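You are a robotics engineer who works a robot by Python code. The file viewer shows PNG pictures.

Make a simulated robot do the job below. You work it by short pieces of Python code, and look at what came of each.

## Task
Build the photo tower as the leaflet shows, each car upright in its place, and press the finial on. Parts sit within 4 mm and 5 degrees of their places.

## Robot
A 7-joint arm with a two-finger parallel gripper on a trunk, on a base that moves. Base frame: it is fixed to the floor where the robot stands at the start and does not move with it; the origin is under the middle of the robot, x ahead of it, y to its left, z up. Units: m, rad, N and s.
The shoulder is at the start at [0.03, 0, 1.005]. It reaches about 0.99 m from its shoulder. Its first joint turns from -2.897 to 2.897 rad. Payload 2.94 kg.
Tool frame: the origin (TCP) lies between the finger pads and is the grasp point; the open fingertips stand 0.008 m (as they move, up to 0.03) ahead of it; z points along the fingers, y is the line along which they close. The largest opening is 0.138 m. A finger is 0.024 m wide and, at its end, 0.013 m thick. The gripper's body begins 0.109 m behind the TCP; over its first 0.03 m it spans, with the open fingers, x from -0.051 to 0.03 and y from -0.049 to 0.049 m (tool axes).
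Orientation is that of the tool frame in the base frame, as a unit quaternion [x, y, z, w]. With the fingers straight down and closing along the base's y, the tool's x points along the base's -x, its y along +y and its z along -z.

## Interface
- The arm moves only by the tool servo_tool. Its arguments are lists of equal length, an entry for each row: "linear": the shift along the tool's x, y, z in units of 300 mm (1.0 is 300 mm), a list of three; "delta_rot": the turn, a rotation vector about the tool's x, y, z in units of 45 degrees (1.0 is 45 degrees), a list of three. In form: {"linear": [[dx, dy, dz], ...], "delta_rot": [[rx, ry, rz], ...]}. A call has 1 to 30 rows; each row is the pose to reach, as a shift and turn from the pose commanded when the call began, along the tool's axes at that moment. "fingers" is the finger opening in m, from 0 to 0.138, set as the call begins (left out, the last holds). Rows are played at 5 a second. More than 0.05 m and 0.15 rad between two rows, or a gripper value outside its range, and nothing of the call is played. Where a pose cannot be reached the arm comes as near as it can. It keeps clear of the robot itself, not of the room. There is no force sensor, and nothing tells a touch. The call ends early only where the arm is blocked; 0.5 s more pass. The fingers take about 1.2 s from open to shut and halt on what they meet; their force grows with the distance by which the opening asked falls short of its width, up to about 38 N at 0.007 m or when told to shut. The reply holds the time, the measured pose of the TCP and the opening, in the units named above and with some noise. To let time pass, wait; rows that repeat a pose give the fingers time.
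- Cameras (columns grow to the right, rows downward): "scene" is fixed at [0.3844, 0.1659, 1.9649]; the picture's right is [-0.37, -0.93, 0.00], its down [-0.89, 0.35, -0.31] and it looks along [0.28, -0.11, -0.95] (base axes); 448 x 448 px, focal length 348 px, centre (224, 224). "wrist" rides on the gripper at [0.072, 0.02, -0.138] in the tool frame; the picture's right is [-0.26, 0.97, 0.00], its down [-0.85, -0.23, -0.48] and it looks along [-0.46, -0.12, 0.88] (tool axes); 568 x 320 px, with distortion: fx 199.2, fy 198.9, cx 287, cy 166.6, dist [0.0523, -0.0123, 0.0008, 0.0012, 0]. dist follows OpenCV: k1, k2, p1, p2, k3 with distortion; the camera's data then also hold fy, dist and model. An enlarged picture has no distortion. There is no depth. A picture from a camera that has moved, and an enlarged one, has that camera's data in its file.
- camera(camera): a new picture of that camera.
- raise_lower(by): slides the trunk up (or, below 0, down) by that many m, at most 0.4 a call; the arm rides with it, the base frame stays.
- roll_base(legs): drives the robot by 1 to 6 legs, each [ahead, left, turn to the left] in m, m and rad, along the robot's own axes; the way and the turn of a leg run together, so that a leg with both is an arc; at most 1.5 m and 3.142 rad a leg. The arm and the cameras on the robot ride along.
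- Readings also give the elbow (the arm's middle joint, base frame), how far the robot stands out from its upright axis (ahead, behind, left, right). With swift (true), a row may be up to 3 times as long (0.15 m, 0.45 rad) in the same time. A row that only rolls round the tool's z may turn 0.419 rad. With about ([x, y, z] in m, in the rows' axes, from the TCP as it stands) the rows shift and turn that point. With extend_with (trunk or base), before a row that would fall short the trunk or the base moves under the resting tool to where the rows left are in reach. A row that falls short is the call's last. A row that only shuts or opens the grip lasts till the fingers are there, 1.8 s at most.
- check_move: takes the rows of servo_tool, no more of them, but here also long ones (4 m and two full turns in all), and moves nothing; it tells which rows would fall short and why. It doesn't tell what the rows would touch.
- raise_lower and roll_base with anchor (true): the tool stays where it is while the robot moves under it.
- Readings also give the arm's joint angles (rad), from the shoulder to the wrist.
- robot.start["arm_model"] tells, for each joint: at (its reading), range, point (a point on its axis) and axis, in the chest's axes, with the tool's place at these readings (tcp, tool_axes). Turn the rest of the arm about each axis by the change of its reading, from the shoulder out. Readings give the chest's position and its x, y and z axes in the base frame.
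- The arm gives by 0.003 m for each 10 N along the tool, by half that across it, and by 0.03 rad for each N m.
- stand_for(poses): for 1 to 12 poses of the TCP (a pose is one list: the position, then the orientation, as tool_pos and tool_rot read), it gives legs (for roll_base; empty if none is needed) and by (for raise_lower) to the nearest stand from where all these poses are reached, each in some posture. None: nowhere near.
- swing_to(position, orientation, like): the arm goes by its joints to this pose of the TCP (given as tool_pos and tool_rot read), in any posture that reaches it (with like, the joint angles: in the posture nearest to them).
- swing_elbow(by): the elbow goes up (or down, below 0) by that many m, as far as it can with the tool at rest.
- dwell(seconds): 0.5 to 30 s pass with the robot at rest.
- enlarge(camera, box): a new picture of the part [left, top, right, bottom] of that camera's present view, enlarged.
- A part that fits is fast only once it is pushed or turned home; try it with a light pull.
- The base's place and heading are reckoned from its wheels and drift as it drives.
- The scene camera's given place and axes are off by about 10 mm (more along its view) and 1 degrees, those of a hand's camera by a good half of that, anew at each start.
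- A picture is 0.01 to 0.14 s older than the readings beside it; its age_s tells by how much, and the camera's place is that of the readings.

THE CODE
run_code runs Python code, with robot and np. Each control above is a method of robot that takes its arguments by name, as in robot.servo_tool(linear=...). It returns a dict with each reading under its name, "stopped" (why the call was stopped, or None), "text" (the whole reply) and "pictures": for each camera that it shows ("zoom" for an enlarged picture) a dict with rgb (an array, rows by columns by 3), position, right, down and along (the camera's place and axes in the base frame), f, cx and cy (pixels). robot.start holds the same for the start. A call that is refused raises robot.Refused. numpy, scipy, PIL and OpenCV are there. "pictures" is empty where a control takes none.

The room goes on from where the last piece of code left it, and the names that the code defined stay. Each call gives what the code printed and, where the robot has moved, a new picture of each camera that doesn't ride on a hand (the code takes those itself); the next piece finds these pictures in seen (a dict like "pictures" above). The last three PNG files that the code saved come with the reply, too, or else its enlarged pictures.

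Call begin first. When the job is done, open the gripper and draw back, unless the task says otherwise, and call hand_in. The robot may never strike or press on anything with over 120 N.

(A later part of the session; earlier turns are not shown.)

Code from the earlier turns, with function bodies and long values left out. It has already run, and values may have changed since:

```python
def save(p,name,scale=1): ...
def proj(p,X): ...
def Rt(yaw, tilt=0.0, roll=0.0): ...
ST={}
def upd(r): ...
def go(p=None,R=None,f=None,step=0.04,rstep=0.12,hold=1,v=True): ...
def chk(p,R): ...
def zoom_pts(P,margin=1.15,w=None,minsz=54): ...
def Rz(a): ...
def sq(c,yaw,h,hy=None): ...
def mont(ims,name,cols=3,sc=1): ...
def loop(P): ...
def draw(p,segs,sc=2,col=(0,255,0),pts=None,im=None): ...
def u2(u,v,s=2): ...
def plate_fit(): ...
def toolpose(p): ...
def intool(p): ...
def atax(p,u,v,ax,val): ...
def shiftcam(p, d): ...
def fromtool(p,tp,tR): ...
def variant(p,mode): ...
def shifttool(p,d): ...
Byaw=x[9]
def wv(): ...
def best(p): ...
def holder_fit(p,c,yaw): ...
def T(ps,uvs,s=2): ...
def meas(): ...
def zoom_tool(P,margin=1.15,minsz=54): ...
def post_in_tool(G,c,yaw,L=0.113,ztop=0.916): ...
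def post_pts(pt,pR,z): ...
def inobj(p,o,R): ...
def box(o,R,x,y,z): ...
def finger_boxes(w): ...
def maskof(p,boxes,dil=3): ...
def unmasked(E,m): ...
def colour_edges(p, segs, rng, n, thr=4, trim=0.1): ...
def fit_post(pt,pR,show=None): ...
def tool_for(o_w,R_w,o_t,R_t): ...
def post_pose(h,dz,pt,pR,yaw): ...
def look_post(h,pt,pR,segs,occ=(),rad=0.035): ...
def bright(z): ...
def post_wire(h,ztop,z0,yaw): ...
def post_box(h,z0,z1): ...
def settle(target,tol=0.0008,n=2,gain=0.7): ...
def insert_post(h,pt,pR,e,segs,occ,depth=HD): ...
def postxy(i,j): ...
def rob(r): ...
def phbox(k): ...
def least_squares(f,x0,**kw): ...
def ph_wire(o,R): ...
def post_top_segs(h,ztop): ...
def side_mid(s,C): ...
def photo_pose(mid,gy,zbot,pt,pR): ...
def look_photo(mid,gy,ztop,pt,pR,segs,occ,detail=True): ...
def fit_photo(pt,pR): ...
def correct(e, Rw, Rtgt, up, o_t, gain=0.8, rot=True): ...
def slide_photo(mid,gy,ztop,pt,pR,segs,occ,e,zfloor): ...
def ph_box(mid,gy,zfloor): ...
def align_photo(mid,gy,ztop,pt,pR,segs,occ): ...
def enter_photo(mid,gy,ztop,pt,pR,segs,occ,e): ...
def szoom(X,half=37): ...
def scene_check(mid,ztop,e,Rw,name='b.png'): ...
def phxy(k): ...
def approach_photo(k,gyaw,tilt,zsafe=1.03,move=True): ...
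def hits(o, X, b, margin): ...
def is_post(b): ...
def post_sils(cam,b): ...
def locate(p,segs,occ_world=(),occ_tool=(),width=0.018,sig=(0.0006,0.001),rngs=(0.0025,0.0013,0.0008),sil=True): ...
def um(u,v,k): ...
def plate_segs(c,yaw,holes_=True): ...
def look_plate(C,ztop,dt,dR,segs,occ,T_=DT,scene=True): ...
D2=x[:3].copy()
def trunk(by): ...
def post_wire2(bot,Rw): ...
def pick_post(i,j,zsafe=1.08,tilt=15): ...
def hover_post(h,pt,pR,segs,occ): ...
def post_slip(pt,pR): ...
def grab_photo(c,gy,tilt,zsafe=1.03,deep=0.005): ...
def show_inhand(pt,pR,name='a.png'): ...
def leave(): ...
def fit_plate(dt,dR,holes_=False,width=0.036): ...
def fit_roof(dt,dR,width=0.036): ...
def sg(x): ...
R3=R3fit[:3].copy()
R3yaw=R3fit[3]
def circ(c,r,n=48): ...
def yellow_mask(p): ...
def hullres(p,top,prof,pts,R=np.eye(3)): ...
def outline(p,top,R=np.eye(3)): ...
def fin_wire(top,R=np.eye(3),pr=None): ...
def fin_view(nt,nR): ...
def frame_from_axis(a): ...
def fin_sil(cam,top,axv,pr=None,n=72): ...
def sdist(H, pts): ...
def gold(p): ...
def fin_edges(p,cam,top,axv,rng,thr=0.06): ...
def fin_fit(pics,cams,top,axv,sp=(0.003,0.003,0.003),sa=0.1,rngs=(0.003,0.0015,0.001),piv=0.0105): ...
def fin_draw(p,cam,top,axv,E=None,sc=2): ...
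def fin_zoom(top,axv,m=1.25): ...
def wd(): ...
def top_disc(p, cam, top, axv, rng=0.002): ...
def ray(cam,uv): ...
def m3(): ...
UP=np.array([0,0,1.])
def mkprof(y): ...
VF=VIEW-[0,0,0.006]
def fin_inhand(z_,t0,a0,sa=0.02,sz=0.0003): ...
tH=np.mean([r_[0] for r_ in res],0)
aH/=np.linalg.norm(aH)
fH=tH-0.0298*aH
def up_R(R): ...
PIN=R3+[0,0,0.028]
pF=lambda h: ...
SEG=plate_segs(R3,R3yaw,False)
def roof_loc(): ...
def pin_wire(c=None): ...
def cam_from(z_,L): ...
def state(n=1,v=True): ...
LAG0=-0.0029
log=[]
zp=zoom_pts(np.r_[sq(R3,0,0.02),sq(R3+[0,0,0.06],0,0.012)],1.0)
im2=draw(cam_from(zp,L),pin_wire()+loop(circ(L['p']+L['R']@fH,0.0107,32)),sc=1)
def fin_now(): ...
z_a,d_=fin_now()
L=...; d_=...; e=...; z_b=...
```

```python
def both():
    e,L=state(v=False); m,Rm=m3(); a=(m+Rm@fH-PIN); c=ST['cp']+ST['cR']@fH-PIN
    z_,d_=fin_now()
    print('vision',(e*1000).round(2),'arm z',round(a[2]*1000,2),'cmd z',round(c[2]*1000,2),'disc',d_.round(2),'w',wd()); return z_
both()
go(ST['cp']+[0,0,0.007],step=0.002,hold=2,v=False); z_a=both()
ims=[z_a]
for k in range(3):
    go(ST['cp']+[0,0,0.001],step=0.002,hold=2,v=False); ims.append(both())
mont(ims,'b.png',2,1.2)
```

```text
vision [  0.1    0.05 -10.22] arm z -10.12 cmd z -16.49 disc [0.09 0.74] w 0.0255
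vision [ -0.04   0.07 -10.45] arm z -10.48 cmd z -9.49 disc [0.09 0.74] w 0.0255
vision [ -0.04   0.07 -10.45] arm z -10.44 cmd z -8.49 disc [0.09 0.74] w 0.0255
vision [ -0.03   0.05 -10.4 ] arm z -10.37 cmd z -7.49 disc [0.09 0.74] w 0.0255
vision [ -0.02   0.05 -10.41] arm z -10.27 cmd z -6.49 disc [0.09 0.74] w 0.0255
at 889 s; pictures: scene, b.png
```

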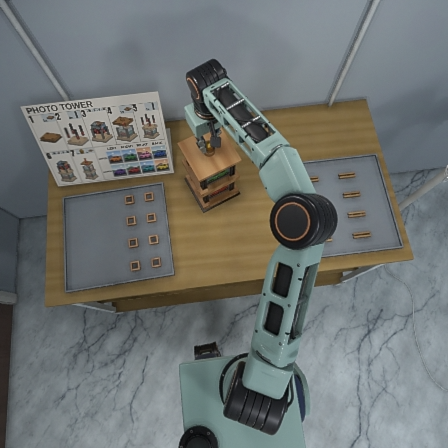

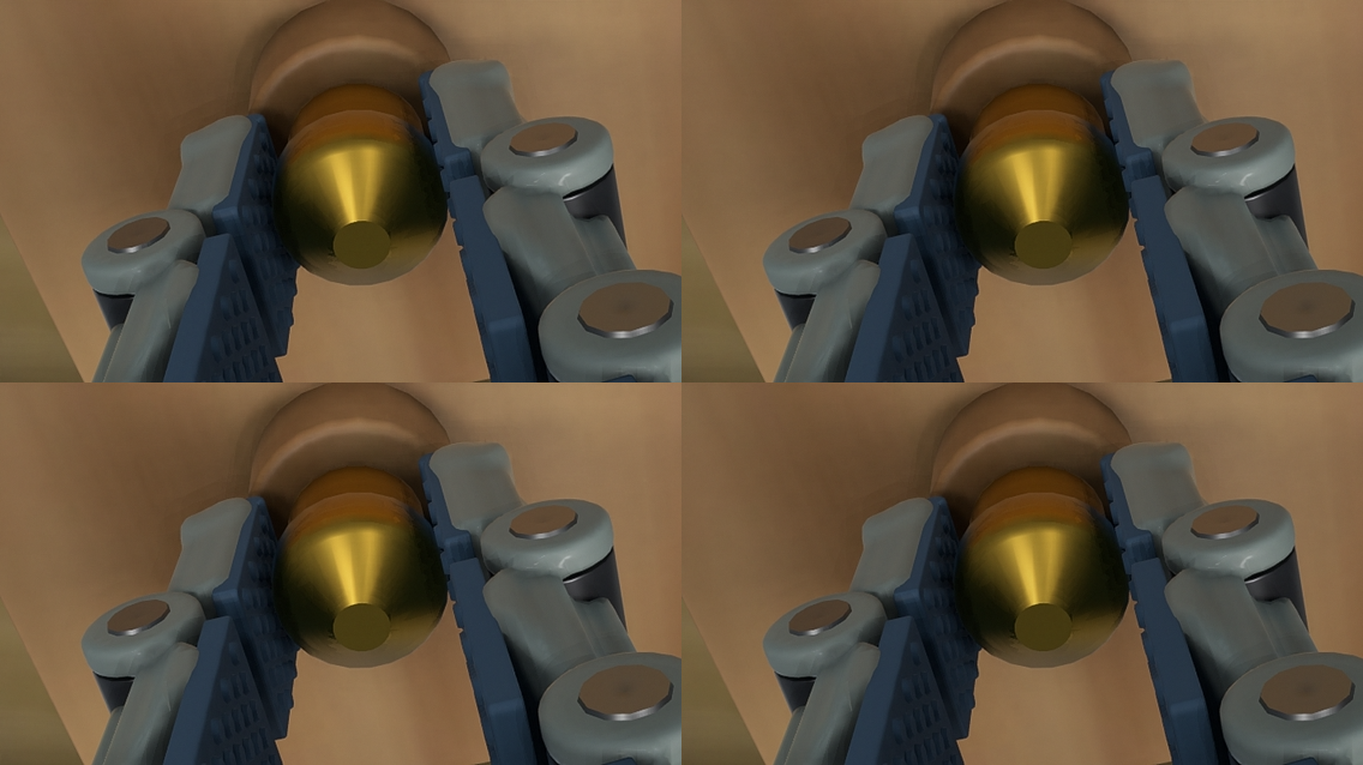

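```python
def both2():
    zr=zoom_pts(np.array(SEG).reshape(-1,3),1.08); L=locate(zr,SEG,width=0.026,sig=(0.003,0.003))
    e=L['p']+L['R']@fH-PIN; m,Rm=m3(); a=(m+Rm@fH-PIN); c=ST['cp']+ST['cR']@fH-PIN
    z_,d_=fin_now()
    print('vision',(e*1000).round(2),'arm z',round(a[2]*1000,2),'cmd z',round(c[2]*1000,2),'disc',d_.round(2),'w',wd()); return z_,a[2],zr
z_,a0_,zr0=both2(); ims=[z_]
for k in range(3):
    go(ST['cp']+[0,0,0.001],step=0.002,hold=2,v=False); z_,a_,zr1=both2(); ims.append(z_)
    if a_-a0_>0.0011: break
mont([ims[0],ims[-1],zr0,zr1],'b.png',2,1.2)
```

```text
vision [ -0.03   0.03 -10.39] arm z -10.27 cmd z -6.49 disc [0.09 0.74] w 0.0255
vision [ -0.02  -0.02 -10.36] arm z -8.95 cmd z -5.49 disc [0.09 0.74] w 0.0255
at 889 s; pictures: scene, b.png
```

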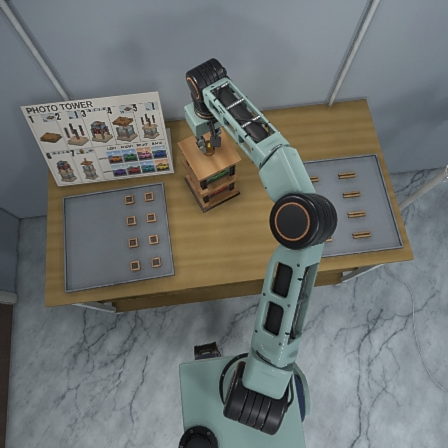

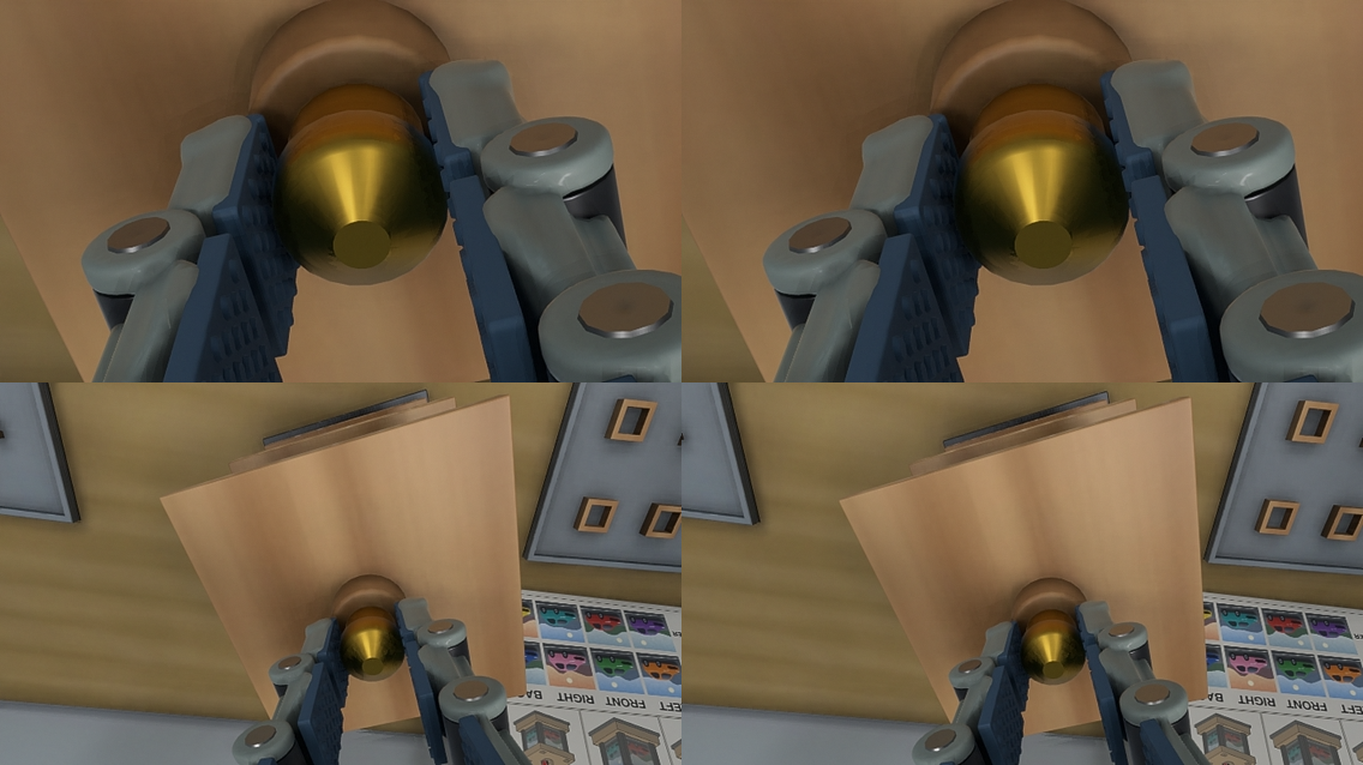

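```python
go(ST['cp']-[0,0,0.003],step=0.001,hold=2,v=False); both2()
go(ST['cp']-[0,0,0.003],step=0.001,hold=2,v=False); both2()
go(ST['cp']+[0,0,0.003],step=0.001,hold=2,v=False); both2()
go(f=0.06,hold=6)
go(ST['cp']+[0,0,0.05],step=0.008,hold=2)
zr=zoom_pts(np.array(SEG).reshape(-1,3),1.08); L=locate(zr,SEG,width=0.06); print(L['rms'],L['d']*1000)
FT=R3+[0,0,0.0187+0.0298]
zp=zoom_pts(np.r_[sq(R3,0,0.02),sq(R3+[0,0,0.06],0,0.012)],1.0)
mont([zr,draw(L['cam'],SEG,sc=1),zp,fin_draw(zp,cam_from(zp,L),FT,UP,None,1)],'b.png',2,1.2)
```

```text
vision [ -0.05   0.17 -10.44] arm z -10.46 cmd z -8.49 disc [0.09 0.74] w 0.0255
vision [  0.02   0.15 -10.37] arm z -10.99 cmd z -11.49 disc [0.09 0.74] w 0.0255
vision [  0.02   0.11 -10.39] arm z -10.92 cmd z -8.49 disc [0.09 0.74] w 0.0255
at [0.8774 0.029  1.1022] err mm [-0.3 -1.1 -3.5] deg [-0.29  0.16 -0.03] w 0.0606 q [0.466, 0.979, 1.061, 1.136, -0.838, 1.353, 0.091] cz 1.21
at [0.8798 0.0292 1.1521] err mm [ 2.1 -0.9 -3.6] deg [-0.17  0.17 -0.02] w 0.0606 q [0.442, 0.946, 1.094, 1.035, -0.82, 1.464, 0.058] cz 1.21
0.145753919273545 [-1.6355  0.7943  0.2574  0.2631  0.5377 -0.2015]
at 897 s; pictures: scene, b.png
```

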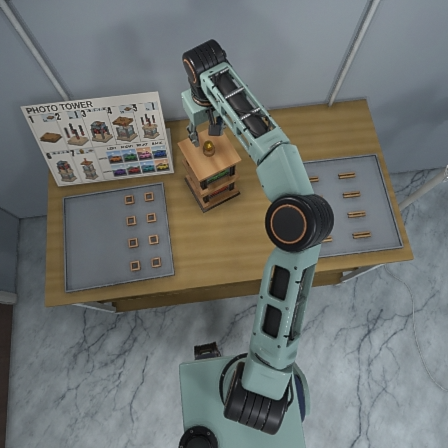

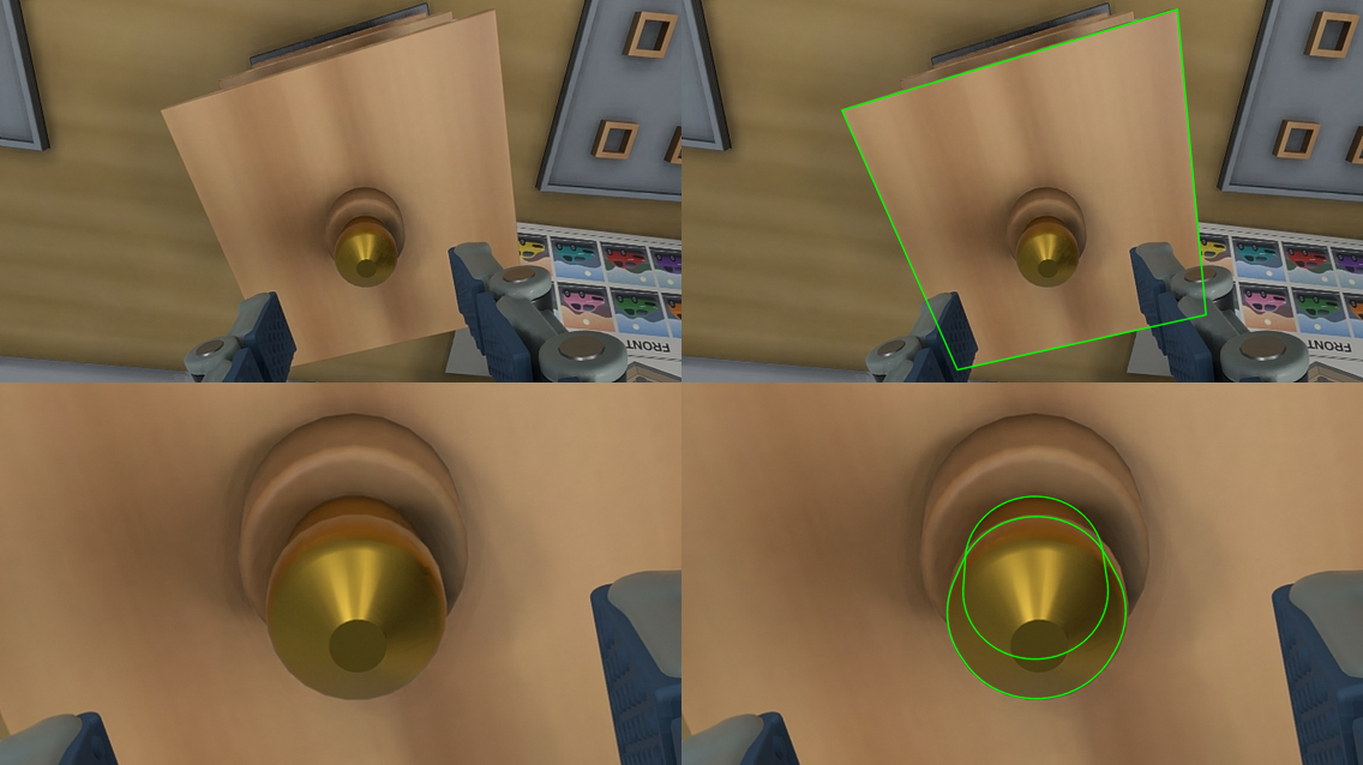

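```python
print(chk([0.72,0.01,1.17],Rt(7,20)),chk([0.72,0.01,1.05],Rt(7,45)))
ok=go([0.72,0.01,1.17],Rt(7,20),f=0.138,step=0.03)
if ok: ok=go([0.72,0.01,1.05],Rt(7,45),step=0.02,hold=2)
zf=zoom_pts(np.r_[sq(R3,0,0.02),sq(R3+[0,0,0.055],0,0.012)],1.1)
zt=zoom_pts(np.r_[sq(R3+[0,0,0.055],R3yaw,0.07),sq([R3[0],R3[1],0.81],R3yaw,0.07)],1.02)
save(zf,'a.png',2); save(zt,'b.png',2); save(wv(),'c.png',2)
```

```text
every row is in reach every row is in reach
at [0.7202 0.0092 1.1676] err mm [ 0.2 -0.8 -2.4] deg [-0.29  0.02 -0.07] w 0.1379 q [1.314, 0.604, 1.534, 1.93, -0.674, 0.913, 0.082] cz 1.2104
at [0.72   0.0098 1.0464] err mm [ 0.  -0.2 -3.6] deg [-0.13  0.09 -0.1 ] w 0.1379 q [1.042, 0.436, 0.803, 2.381, -0.904, -0.255, 0.19] cz 1.2104
at 901 s; pictures: scene, a.png, b.png, c.png
```

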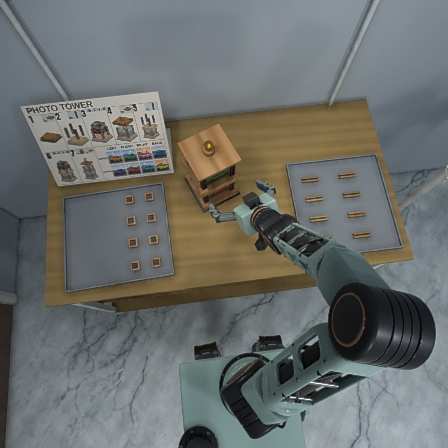

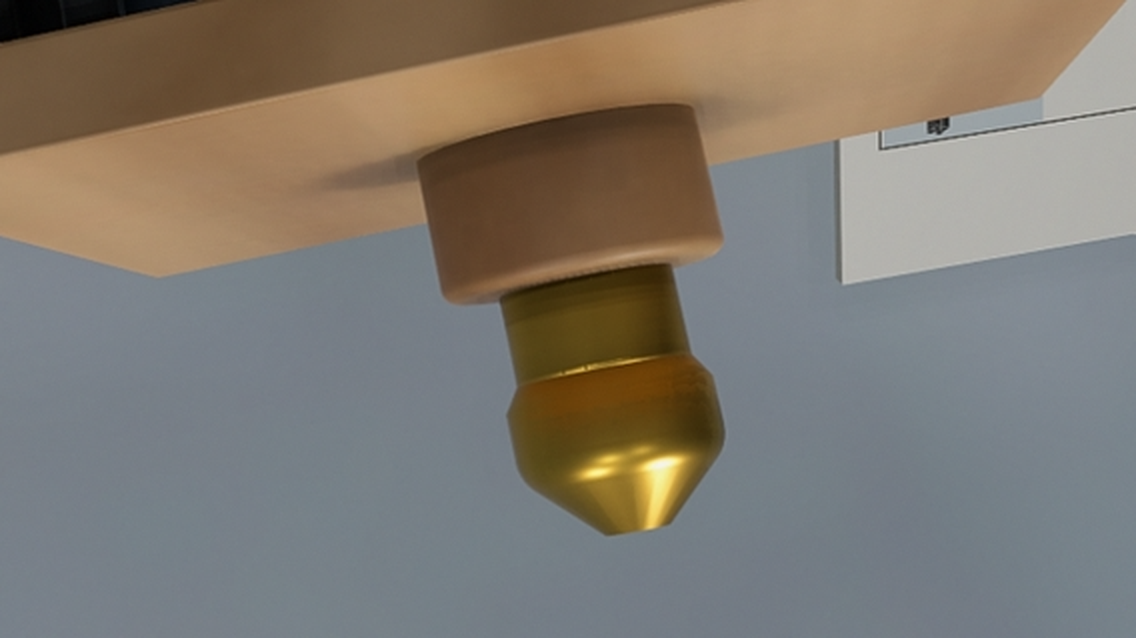

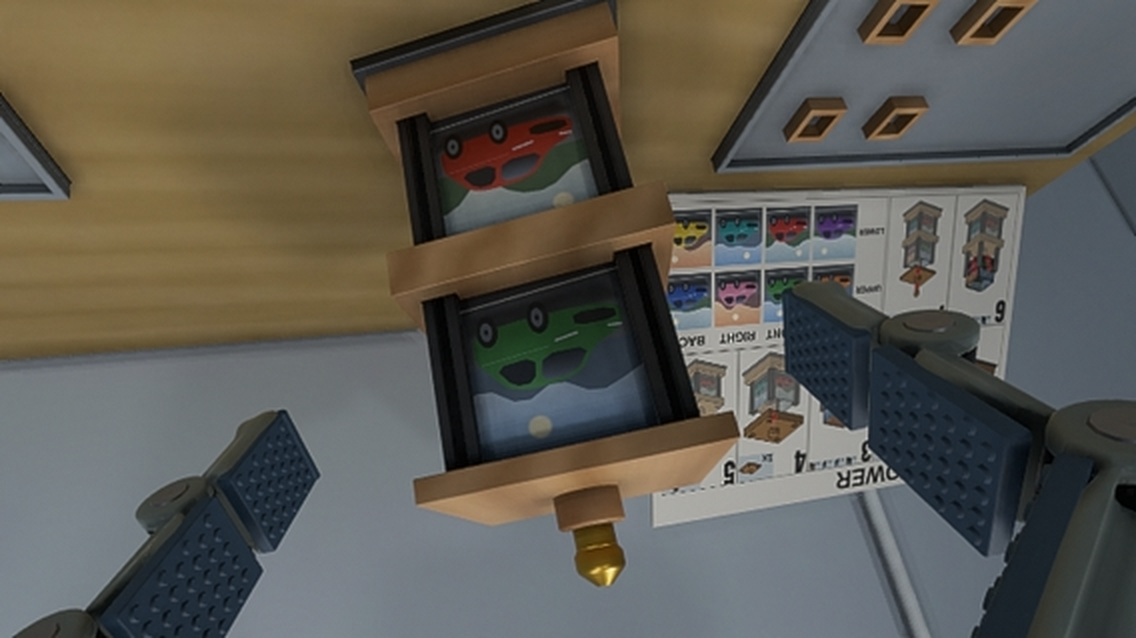

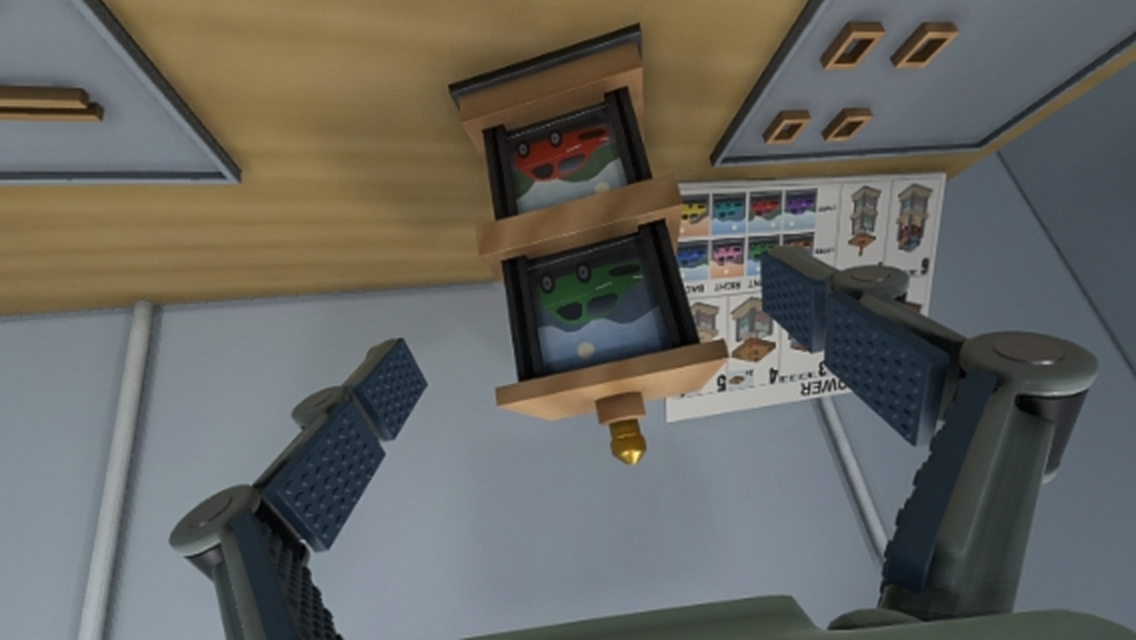

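```python
def upright(im): return np.ascontiguousarray(im[::-1,::-1])
TW=np.r_[sq(R3+[0,0,0.055],R3yaw,0.05),sq(R3,R3yaw,0.07),sq([R3[0],R3[1],0.81],R3yaw,0.07)]
views=[zt]
print(chk([0.76,-0.16,1.04],Rt(58,45)),chk([0.73,0.20,1.05],Rt(-48,45)))
ok=go([0.70,-0.06,1.05],Rt(28,45),step=0.02)
if ok: ok=go([0.76,-0.16,1.04],Rt(58,45),step=0.02,hold=2)
views.append(zoom_pts(TW,1.02))
for p_,R_ in [([0.70,-0.06,1.06],Rt(28,40)),([0.69,0.02,1.06],Rt(0,35)),([0.69,0.12,1.06],Rt(-25,40)),([0.73,0.20,1.05],Rt(-48,45))]:
    if ok:
        c_=chk(p_,R_)
        if c_!='every row is in reach': print(c_); ok=False; break
        ok=go(p_,R_,step=0.02,hold=2)
views.append(zoom_pts(TW,1.02))
mont([upright(v['rgb'])[:,100:468] for v in views],'a.png',3,1.25)
ims=[]
for v in views:
    L=locate(v,SEG,width=0.138); print(round(L['rms'],2),(L['d']*1000).round(2))
    ims.append(upright(draw(L['cam'],SEG+loop(sq([D2[0],D2[1],0.9491],Byaw,0.0697))+fin_wire(FT),sc=1))[:,100:468])
mont(ims,'b.png',3,1.25)
```

```text
every row is in reach every row is in reach
at [ 0.6994 -0.0609  1.0475] err mm [-0.6 -0.9 -2.5] deg [-0.09  0.26  0.18] w 0.1379 q [1.618, 1.325, 1.508, 2.08, -1.037, 0.67, -0.496] cz 1.2099
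at [ 0.7582 -0.1582  1.0377] err mm [-1.8  1.8 -2.3] deg [-0.12  0.43  0.19] w 0.1379 q [1.196, 1.545, 1.595, 1.162, -0.799, 1.408, -1.349] cz 1.2099
at [ 0.7004 -0.0601  1.0577] err mm [ 0.4 -0.1 -2.3] deg [-0.33  0.17 -0.15] w 0.1379 q [1.576, 1.241, 1.531, 2.059, -1.023, 0.73, -0.429] cz 1.207
at [0.6909 0.021  1.0576] err mm [ 0.9  1.  -2.4] deg [-0.07  0.2   0.22] w 0.1379 q [1.276, 0.389, 1.175, 2.398, -1.293, 0.093, 0.778] cz 1.207
at [0.6887 0.1207 1.0565] err mm [-1.3  0.7 -3.5] deg [-0.15  0.05  0.12] w 0.1379 q [-0.819, 0.166, -0.468, 2.515, 1.136, -0.307, -0.642] cz 1.2096
at [0.7301 0.2022 1.0478] err mm [ 0.1  2.2 -2.2] deg [-0.32  0.49 -0.1 ] w 0.1379 q [-1.002, 0.454, -0.307, 2.162, 1.99, -0.693, -0.846] cz 1.2096
0.21 [-0.15  0.25  0.57 -0.38  0.21  0.08]
0.32 [ 0.23  0.06  0.35 -0.31  0.35 -0.1 ]
0.24 [-0.02 -0.19  0.04 -0.04  0.63  0.01]
at 912 s; pictures: scene, a.png, b.png
```

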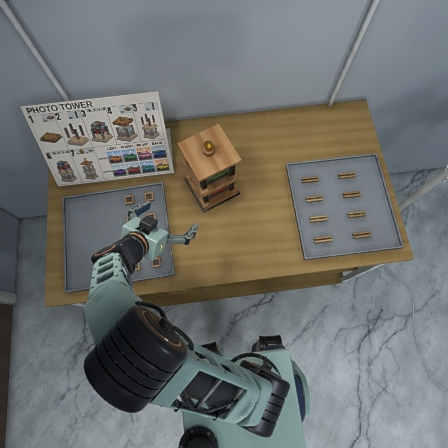

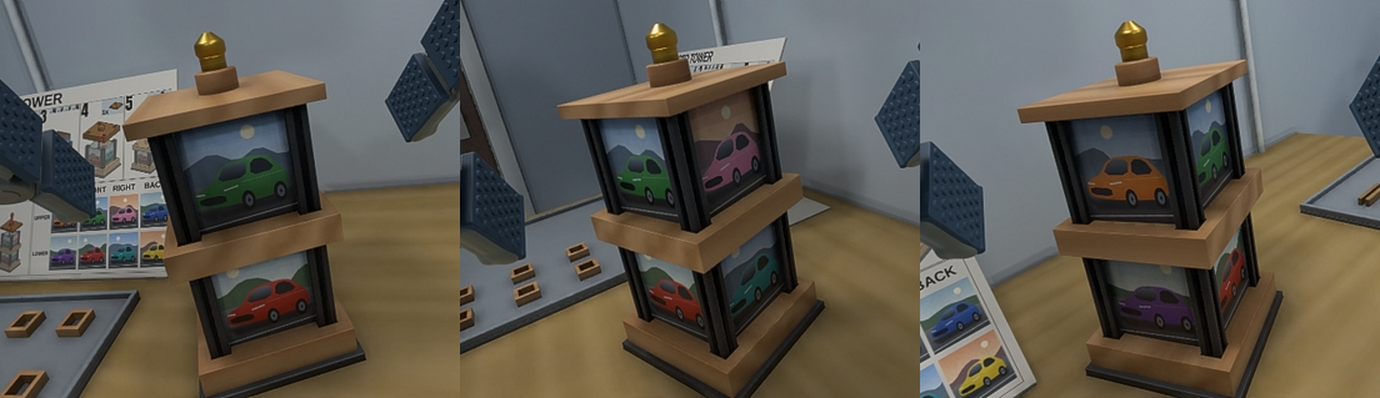

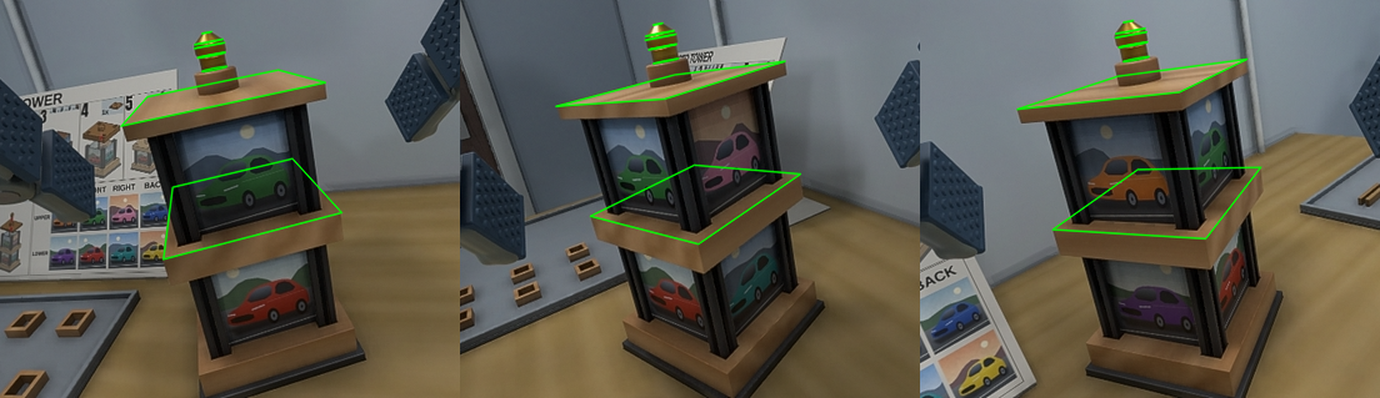

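```python
print(chk([0.68,0.24,1.16],Rt(-40,25)))
go([0.68,0.24,1.16],Rt(-40,25),step=0.02,hold=2)
upd(robot.dwell(seconds=2))
s=robot.camera(camera='scene')['pictures']['scene']; save(s,'a.png',2)
```

```text
every row is in reach
at [0.6793 0.2391 1.1595] err mm [-0.7 -0.9 -0.5] deg [-0.29 -0.1   0.05] w 0.1379 q [-0.808, 0.065, -0.136, 2.082, 2.625, -0.866, -1.709] cz 1.2096
at 916 s; pictures: scene, a.png
```

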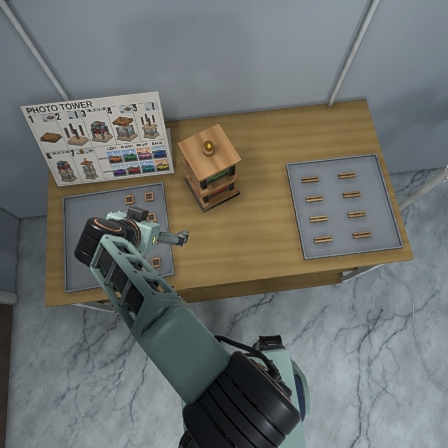

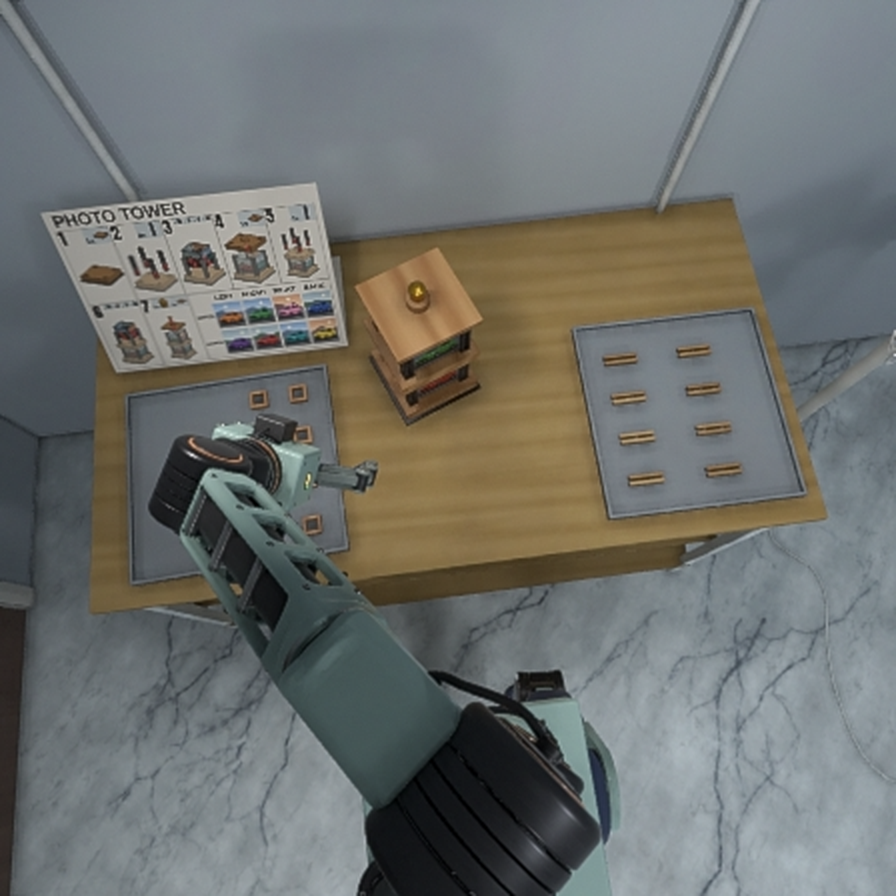

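Request:
hand_in()

```text
Handed in.
```

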